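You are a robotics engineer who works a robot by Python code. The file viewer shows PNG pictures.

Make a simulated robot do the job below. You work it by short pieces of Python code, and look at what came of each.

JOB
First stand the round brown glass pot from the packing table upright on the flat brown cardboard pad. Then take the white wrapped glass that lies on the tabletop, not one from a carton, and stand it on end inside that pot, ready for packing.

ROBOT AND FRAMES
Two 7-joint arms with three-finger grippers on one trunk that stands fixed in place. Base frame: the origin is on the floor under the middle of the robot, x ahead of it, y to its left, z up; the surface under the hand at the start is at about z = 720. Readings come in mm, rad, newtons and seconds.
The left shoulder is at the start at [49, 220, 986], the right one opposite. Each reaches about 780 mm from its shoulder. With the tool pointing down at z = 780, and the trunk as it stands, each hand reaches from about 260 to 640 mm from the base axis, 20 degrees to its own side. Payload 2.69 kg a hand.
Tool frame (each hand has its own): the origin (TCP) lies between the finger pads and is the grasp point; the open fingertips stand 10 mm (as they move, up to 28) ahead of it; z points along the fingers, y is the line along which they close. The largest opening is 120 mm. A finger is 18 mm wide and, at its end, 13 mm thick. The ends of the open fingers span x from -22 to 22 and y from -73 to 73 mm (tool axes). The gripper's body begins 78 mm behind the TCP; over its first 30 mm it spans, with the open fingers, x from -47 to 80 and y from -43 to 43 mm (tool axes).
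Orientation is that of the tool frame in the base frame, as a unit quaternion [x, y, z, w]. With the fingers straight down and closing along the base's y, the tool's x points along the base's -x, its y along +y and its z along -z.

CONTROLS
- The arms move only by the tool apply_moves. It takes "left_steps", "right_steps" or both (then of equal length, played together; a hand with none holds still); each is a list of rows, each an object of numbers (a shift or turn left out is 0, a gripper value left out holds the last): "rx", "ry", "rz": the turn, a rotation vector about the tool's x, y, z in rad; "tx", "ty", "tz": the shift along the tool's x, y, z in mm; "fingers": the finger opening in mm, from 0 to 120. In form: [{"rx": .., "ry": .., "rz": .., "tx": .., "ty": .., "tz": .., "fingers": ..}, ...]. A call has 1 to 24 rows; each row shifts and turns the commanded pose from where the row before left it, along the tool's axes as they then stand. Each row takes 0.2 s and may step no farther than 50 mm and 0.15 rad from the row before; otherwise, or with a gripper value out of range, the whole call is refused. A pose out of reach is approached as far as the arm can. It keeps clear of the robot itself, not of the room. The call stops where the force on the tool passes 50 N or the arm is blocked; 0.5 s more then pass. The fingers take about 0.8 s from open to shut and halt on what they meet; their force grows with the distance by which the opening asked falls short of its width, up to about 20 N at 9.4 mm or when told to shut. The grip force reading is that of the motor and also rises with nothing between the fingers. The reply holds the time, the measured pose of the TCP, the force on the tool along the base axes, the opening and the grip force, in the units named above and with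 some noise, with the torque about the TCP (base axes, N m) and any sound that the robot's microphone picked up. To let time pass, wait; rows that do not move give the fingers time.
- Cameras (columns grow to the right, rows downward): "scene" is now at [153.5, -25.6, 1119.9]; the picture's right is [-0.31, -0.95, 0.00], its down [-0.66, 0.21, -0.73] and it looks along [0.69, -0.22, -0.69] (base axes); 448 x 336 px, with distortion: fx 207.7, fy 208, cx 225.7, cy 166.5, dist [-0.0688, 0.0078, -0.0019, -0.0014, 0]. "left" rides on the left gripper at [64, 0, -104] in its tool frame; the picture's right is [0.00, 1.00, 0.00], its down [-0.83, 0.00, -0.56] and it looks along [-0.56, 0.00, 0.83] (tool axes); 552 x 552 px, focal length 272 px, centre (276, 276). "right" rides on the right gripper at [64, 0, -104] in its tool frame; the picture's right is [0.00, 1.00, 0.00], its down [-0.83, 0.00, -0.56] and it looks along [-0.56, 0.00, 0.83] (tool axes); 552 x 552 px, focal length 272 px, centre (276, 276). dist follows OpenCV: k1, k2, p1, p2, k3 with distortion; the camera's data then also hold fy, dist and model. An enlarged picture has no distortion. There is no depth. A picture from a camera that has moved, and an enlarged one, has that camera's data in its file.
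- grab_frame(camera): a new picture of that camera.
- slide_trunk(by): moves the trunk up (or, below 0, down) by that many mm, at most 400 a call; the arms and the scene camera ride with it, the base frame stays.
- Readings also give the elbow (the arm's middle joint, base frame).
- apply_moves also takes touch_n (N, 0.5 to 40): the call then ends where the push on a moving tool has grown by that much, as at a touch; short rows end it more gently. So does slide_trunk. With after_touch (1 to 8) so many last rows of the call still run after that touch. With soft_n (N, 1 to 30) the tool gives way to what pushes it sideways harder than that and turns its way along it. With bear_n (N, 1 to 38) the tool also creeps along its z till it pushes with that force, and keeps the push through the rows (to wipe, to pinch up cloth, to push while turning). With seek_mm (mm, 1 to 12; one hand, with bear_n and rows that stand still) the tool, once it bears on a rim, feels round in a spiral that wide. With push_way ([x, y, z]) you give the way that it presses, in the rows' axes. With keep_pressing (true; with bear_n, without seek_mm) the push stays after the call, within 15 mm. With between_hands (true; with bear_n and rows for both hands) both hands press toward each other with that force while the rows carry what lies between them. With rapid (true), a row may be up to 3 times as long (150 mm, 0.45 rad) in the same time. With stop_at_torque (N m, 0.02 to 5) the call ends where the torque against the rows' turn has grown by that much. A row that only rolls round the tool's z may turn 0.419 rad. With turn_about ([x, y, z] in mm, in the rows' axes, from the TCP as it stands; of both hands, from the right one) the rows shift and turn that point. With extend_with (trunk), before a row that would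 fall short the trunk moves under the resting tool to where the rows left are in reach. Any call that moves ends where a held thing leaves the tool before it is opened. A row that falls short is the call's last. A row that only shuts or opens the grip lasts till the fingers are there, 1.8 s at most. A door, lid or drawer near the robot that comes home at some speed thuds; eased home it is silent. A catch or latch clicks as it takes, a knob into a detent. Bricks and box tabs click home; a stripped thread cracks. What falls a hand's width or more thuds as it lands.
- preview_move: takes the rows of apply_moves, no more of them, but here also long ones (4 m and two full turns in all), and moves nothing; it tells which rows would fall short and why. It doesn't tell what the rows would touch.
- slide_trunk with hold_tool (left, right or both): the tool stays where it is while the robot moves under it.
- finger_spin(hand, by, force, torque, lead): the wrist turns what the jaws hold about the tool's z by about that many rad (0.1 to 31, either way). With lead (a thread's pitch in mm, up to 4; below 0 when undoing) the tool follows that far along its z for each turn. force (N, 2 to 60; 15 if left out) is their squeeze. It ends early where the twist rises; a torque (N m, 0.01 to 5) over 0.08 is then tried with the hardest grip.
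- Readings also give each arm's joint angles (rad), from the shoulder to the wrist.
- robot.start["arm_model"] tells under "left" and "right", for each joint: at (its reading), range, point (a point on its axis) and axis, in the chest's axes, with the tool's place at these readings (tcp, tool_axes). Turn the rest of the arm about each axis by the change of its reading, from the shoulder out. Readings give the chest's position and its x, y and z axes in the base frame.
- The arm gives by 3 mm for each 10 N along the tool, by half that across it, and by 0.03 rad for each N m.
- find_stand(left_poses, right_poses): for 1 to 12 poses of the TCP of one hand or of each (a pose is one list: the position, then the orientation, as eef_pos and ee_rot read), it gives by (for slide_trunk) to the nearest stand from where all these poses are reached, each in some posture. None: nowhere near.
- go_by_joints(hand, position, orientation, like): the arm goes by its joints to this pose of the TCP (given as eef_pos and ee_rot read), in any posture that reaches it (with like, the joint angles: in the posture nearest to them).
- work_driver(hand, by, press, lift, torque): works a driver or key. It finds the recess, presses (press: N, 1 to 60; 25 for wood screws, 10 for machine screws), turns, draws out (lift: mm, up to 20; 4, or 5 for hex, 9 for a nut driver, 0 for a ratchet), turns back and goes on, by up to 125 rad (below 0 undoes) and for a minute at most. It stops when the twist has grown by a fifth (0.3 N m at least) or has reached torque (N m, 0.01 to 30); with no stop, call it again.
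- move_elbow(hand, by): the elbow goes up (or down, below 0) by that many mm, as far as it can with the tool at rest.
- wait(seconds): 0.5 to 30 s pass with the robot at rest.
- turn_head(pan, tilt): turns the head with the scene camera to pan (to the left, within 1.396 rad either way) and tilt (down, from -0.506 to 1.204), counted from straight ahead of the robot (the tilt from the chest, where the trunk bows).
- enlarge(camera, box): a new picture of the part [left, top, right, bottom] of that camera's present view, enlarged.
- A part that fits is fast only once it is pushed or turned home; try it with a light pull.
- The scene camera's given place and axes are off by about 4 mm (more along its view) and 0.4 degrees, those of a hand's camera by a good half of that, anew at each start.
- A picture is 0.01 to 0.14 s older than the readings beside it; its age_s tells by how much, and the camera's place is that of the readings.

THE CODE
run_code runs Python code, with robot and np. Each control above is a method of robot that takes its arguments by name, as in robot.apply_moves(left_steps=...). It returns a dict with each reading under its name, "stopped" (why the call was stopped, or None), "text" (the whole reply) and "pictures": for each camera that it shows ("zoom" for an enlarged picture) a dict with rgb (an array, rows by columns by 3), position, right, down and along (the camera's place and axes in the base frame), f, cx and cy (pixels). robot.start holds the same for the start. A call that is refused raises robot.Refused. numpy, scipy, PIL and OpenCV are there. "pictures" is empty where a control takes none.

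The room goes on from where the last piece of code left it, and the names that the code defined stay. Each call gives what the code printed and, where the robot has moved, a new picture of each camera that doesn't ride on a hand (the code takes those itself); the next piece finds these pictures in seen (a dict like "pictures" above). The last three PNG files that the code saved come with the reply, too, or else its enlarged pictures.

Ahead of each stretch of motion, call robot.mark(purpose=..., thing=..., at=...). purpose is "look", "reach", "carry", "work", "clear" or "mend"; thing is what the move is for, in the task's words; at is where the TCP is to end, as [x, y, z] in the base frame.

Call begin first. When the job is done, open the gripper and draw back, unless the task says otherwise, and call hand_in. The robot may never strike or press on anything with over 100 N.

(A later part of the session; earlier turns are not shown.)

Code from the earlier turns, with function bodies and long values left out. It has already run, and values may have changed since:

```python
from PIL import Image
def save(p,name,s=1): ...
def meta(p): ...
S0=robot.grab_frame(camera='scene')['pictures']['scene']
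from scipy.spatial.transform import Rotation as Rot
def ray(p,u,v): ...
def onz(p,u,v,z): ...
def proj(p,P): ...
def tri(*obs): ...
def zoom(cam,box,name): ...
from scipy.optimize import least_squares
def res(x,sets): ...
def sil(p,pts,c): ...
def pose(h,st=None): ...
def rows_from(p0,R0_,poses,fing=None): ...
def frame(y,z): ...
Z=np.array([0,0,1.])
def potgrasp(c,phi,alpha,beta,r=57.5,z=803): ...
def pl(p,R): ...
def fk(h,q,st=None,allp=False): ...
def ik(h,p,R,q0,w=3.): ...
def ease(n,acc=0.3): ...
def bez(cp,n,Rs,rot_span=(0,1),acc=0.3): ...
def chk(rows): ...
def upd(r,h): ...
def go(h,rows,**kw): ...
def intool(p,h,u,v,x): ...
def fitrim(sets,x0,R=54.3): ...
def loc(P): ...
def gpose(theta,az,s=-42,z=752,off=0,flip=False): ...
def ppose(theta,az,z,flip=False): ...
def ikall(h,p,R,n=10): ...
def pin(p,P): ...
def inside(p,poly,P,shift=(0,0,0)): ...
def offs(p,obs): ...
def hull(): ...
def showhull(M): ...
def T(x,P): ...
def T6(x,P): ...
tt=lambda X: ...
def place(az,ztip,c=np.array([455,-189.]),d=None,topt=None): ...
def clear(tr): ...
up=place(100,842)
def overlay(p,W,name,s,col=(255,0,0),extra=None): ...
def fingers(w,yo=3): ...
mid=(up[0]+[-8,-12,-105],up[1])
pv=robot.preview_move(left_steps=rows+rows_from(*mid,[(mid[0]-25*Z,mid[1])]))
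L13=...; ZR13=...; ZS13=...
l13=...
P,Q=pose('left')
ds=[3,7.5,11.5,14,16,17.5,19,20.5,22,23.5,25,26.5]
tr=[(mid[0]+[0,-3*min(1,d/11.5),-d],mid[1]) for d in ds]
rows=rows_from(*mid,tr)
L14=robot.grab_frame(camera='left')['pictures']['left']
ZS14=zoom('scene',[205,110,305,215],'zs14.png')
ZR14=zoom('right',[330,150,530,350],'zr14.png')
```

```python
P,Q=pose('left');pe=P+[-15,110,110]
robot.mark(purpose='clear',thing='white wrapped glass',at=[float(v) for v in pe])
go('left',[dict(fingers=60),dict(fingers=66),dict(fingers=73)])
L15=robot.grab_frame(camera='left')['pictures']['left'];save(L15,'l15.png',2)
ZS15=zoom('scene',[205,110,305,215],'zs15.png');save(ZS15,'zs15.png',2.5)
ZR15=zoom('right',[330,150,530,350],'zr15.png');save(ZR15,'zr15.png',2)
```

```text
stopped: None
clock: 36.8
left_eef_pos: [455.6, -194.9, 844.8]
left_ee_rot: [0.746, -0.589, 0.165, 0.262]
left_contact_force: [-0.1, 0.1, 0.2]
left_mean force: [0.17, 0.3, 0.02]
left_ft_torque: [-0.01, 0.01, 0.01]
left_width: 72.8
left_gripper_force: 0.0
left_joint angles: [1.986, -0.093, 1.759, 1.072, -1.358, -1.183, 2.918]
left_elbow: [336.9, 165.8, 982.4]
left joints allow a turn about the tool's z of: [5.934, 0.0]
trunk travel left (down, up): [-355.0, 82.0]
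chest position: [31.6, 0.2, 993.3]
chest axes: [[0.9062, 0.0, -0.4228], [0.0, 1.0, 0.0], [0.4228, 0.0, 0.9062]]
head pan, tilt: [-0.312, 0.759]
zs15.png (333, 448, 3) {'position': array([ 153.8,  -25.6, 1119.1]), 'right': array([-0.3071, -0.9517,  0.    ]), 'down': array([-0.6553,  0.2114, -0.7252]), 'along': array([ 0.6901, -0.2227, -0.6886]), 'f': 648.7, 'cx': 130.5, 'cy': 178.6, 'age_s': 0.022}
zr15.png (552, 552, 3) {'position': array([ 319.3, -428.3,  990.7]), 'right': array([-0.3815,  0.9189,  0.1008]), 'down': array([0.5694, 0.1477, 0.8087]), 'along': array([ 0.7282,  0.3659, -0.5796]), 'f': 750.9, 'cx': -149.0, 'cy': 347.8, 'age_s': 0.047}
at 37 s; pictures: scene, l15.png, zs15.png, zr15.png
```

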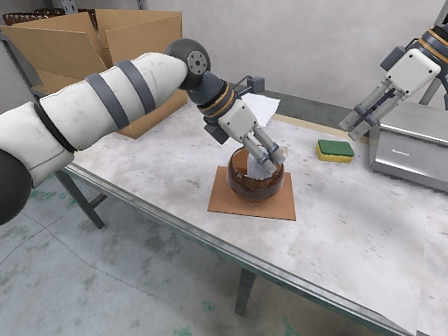

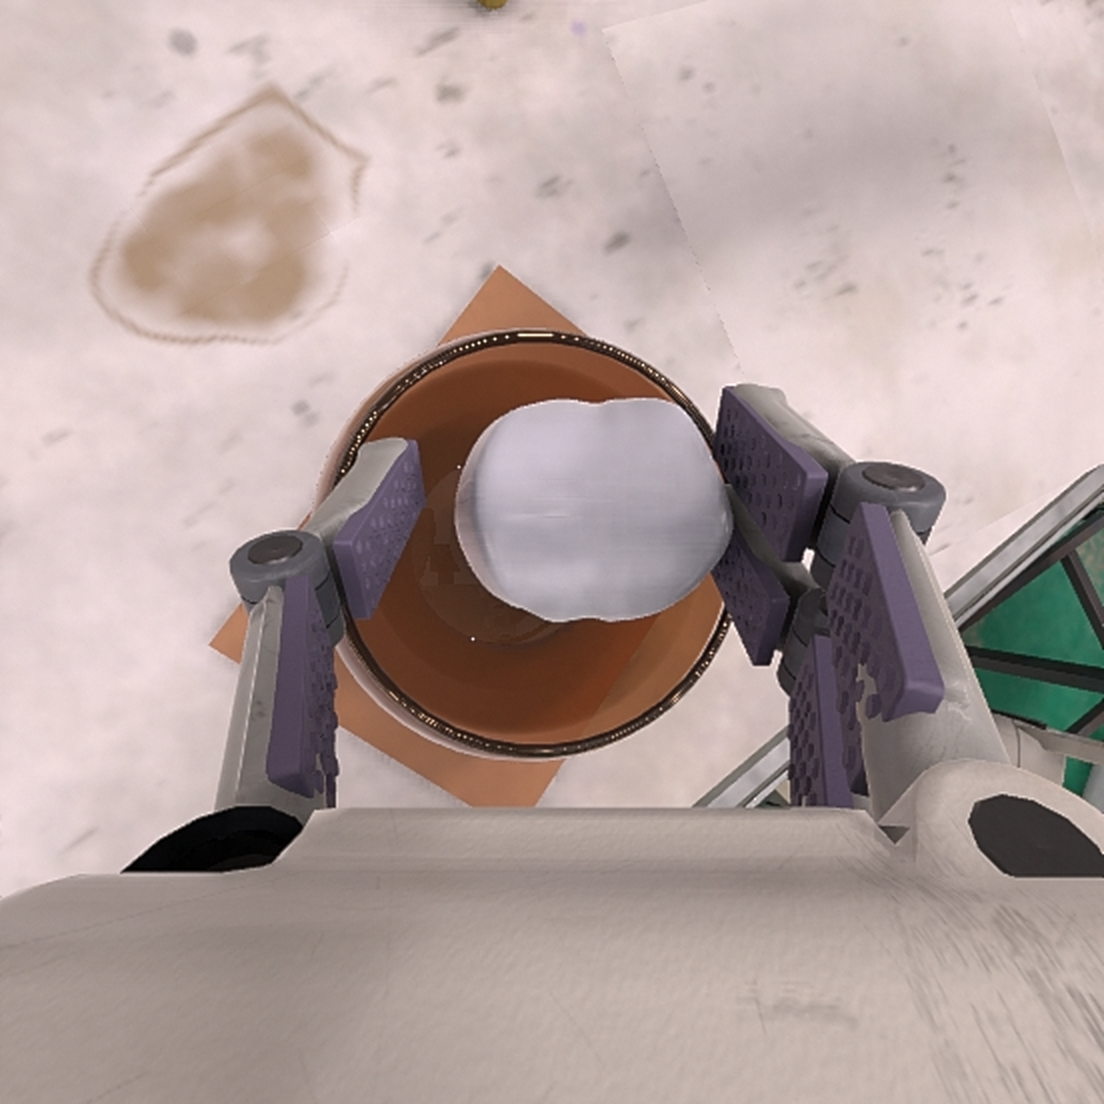

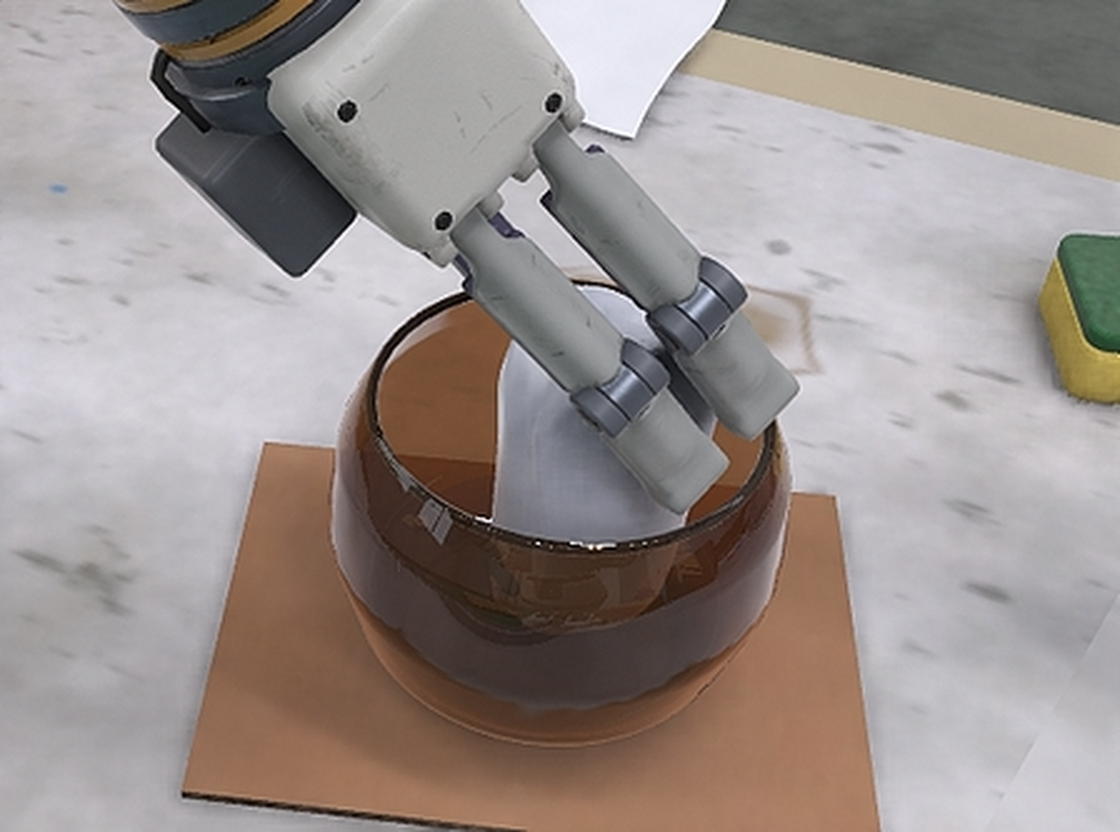

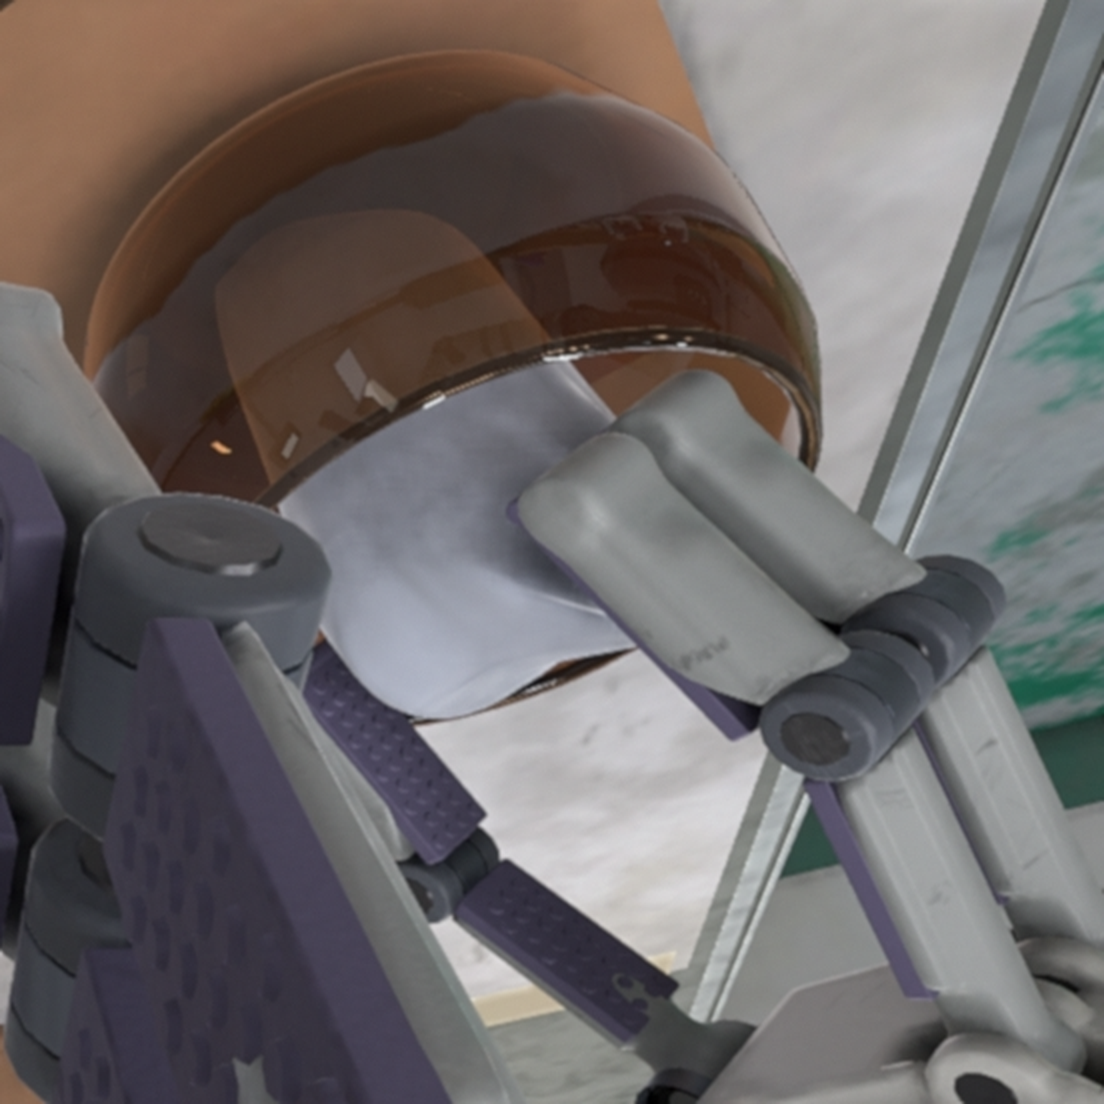

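```python
P,Q=pose('left');pe=np.array([445,-70,965.])
Qe=Rot.from_euler('z',-12,degrees=True)*Q
tr=bez([P,P+[0,5,85],pe+[0,-70,-10],pe],13,[Q,Qe],rot_span=(0.3,1),acc=.5)
fi=[None]*13
for i,(p,_) in enumerate(tr):
    if p[2]-P[2]>14: fi[i]=min(110,73+(p[2]-P[2]-8)*0.5)
rows=rows_from(P,Q,tr,fi);chk(rows);print([(t[0]-P).round().tolist() for t in tr[:7]],fi[:7])
pv=robot.preview_move(left_steps=rows);print(pv['text'])
if 'every row is in reach' in pv['text']:
    robot.mark(purpose='clear',thing='white wrapped glass',at=[float(v) for v in pe])
    go('left',rows)
    ZL16=zoom('left',[150,30,400,280],'zl16.png');save(ZL16,'zl16.png',2)
    ZS16=zoom('scene',[205,120,305,225],'zs16.png');save(ZS16,'zs16.png',2.5)
    ZR16=zoom('right',[330,140,510,320],'zr16.png');save(ZR16,'zr16.png',2)
```

```text
rows 13 max step 23.2 max turn 0.036
[[-0.0, 0.0, 3.0], [-0.0, 1.0, 11.0], [-0.0, 3.0, 24.0], [-1.0, 7.0, 41.0], [-2.0, 15.0, 60.0], [-4.0, 28.0, 78.0], [-6.0, 45.0, 94.0]] [None, None, np.float64(81.06734133882048), np.float64(89.50958967615321), np.float64(98.98384671902636), np.float64(108.20718799636126), 110]
every row is in reach
stopped: None
clock: 39.7
left_eef_pos: [444.0, -70.5, 964.3]
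left_ee_rot: [0.681, -0.664, 0.14, 0.277]
left_contact_force: [-0.2, -0.8, 0.3]
left_ft_torque: [0.01, -0.02, 0.01]
left_width: 109.5
left_gripper_force: 0.0
left_joint angles: [2.145, 0.201, 1.939, 1.225, -1.124, -1.536, 2.733]
left_elbow: [335.7, 252.0, 1036.3]
left joints allow a turn about the tool's z of: [5.76, -0.349]
trunk travel left (down, up): [-355.0, 82.0]
chest position: [30.2, -0.6, 993.6]
chest axes: [[0.9056, 0.0, -0.4241], [0.0, 1.0, 0.0], [0.4241, 0.0, 0.9056]]
head pan, tilt: [-0.312, 0.759]
zl16.png (552, 552, 3) {'position': array([ 466.6,  -64.5, 1084.2]), 'right': array([-0.9808,  0.0387,  0.1911]), 'down': array([ 0.037 ,  0.9992, -0.0131]), 'along': array([-0.1913, -0.0059, -0.9815]), 'f': 600.7, 'cx': 278.2, 'cy': 543.2, 'age_s': 0.034}
zs16.png (333, 448, 3) {'position': array([ 154. ,  -25.5, 1118.4]), 'right': array([-0.3071, -0.9517,  0.    ]), 'down': array([-0.6552,  0.2114, -0.7252]), 'along': array([ 0.6902, -0.2227, -0.6885]), 'f': 648.7, 'cx': 130.3, 'cy': 146.6, 'age_s': 0.022}
zr16.png (552, 552, 3) {'position': array([ 319.2, -428.4,  990.7]), 'right': array([-0.3814,  0.9189,  0.101 ]), 'down': array([0.5693, 0.1474, 0.8088]), 'along': array([ 0.7283,  0.3661, -0.5793]), 'f': 834.3, 'cx': -165.6, 'cy': 417.1, 'age_s': 0.014}
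at 40 s; pictures: scene, zl16.png, zs16.png, zr16.png
```

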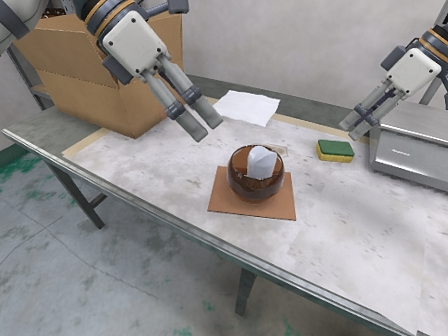

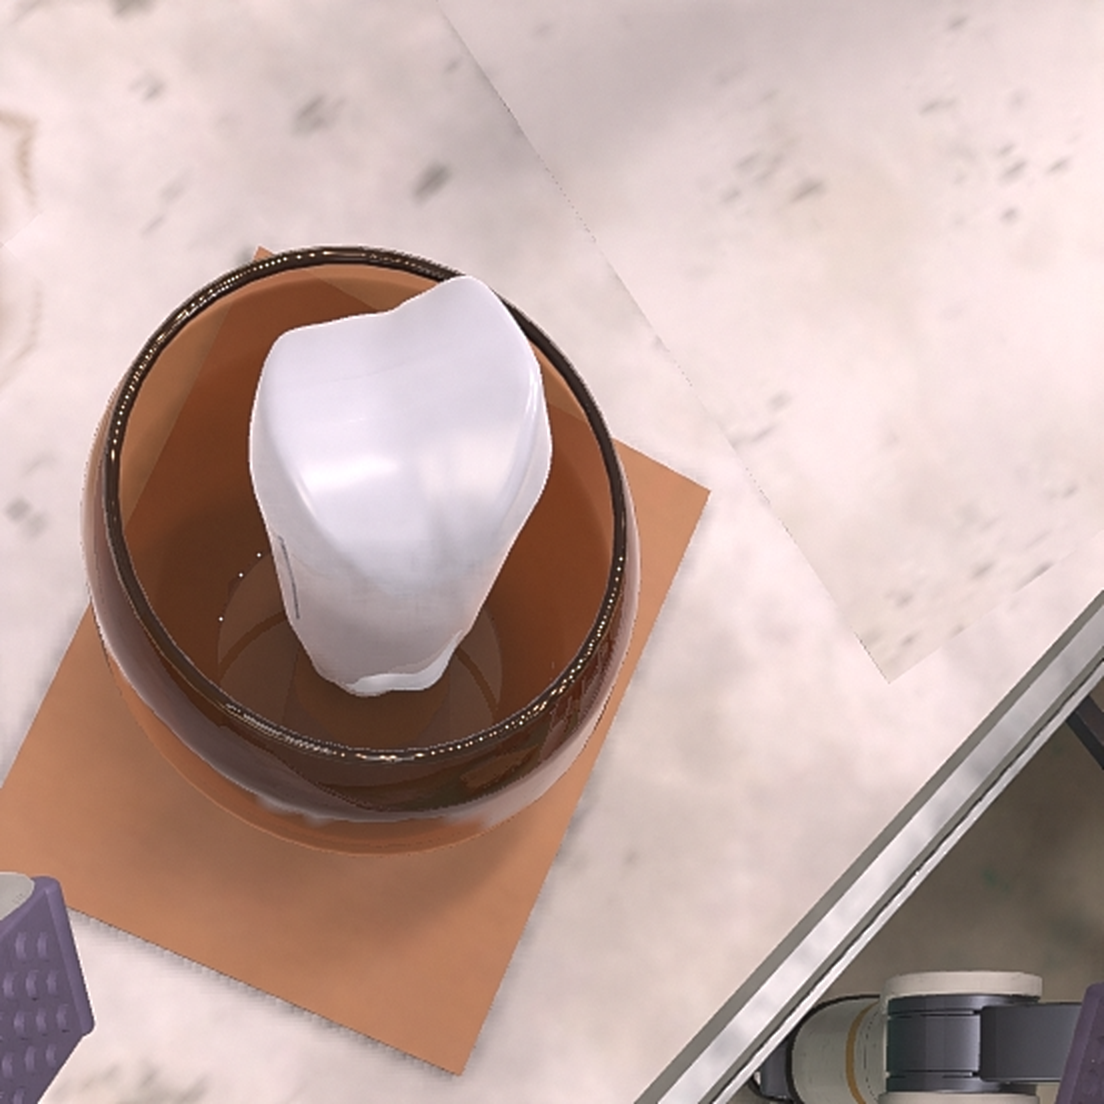

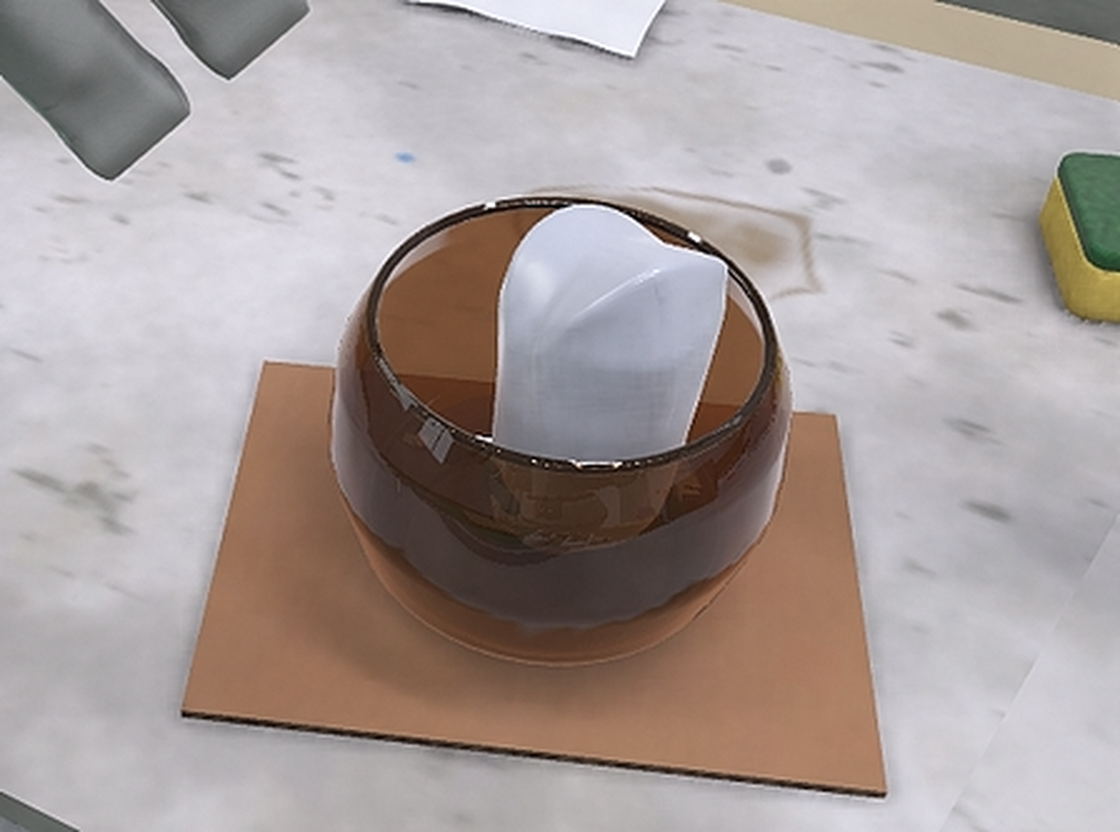

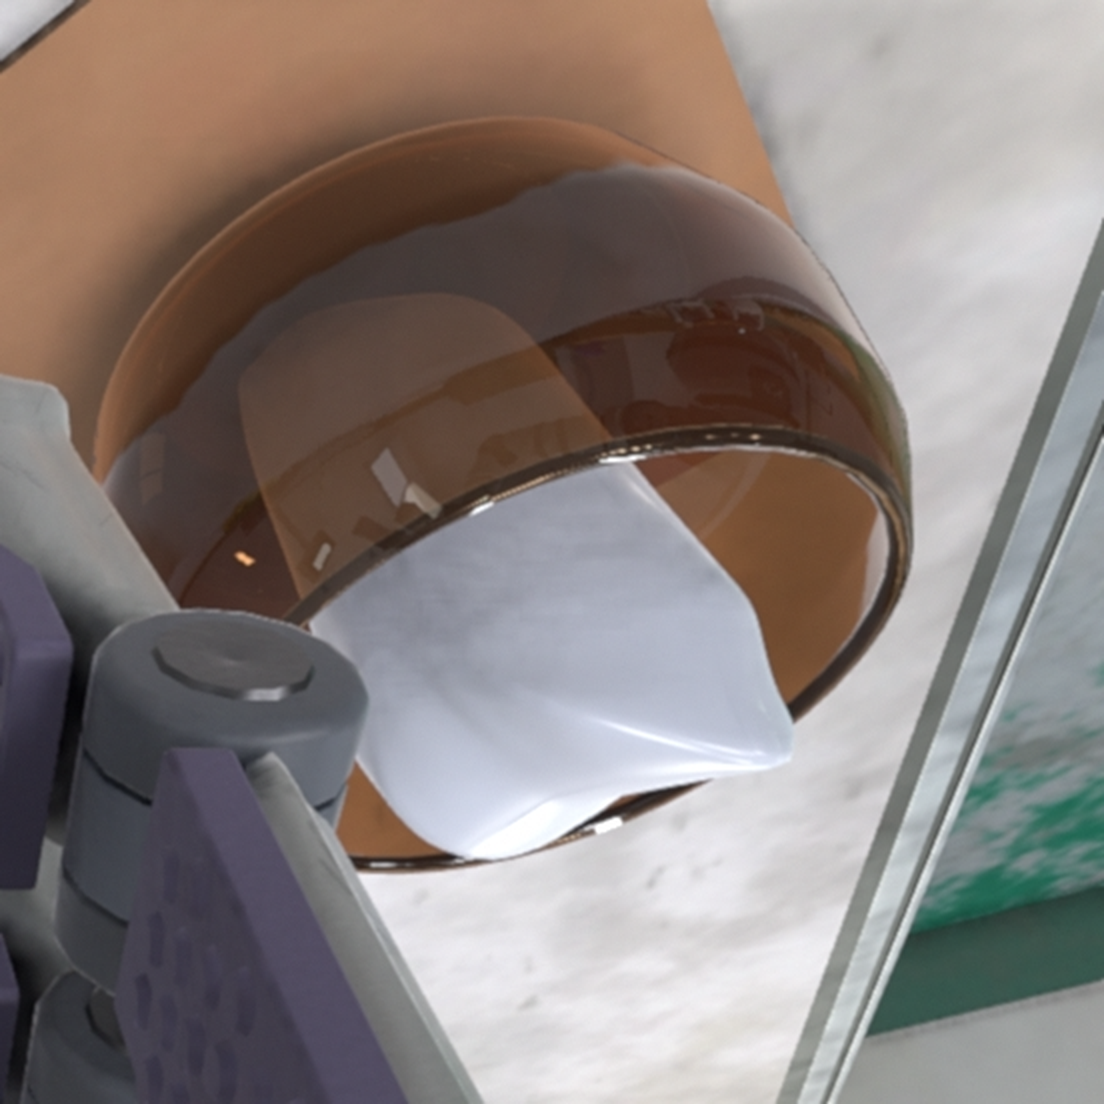

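```python
r=robot.wait(seconds=2);print(r['stopped'],[l for l in r['text'].split('\n') if 'sound' in l or 'clock' in l])
ZS17=zoom('scene',[205,120,305,225],'zs17.png')
S17=robot.grab_frame(camera='scene')['pictures']['scene']
Image.fromarray(np.hstack([ZS16['rgb'],ZS17['rgb']]).astype('uint8')).save('zs17.png')
Image.fromarray(((S0['rgb'].astype(float)+S17['rgb'])/2).astype('uint8')).resize((1120,840),Image.LANCZOS).save('cmp.png')
```

```text
None ['clock: 41.7']
zs17.png (333, 448, 3) {'position': array([ 154.1,  -25.6, 1118.4]), 'right': array([-0.3071, -0.9517,  0.    ]), 'down': array([-0.6553,  0.2114, -0.7252]), 'along': array([ 0.6901, -0.2227, -0.6886]), 'f': 648.7, 'cx': 130.3, 'cy': 146.6, 'age_s': 0.016}
at 42 s; pictures: scene, zs17.png, cmp.png
```

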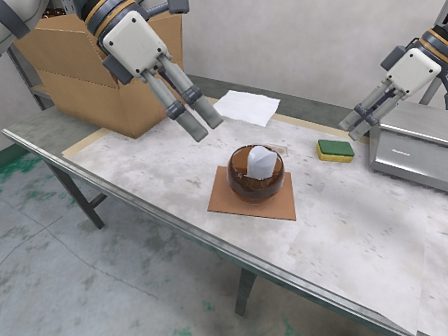

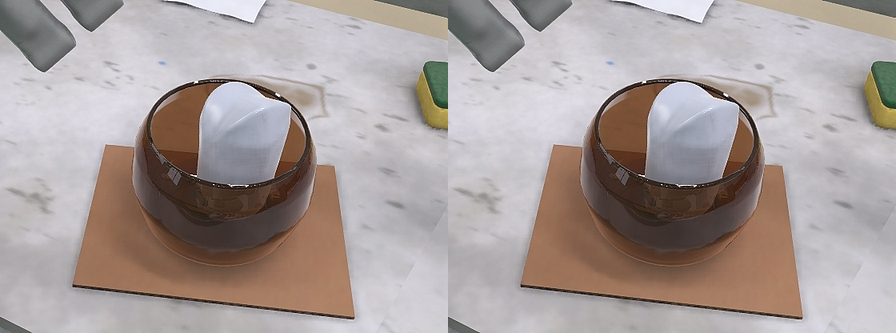

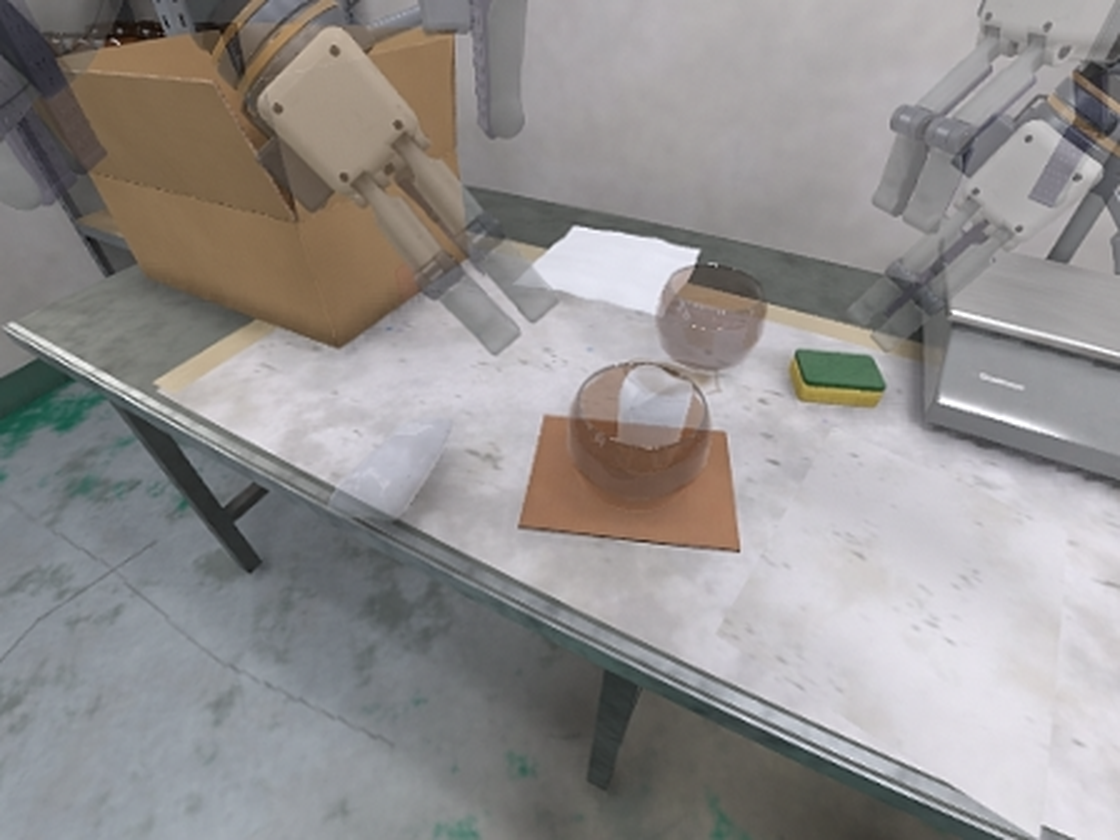

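Request:
hand_in()

```text
Handed in.
```

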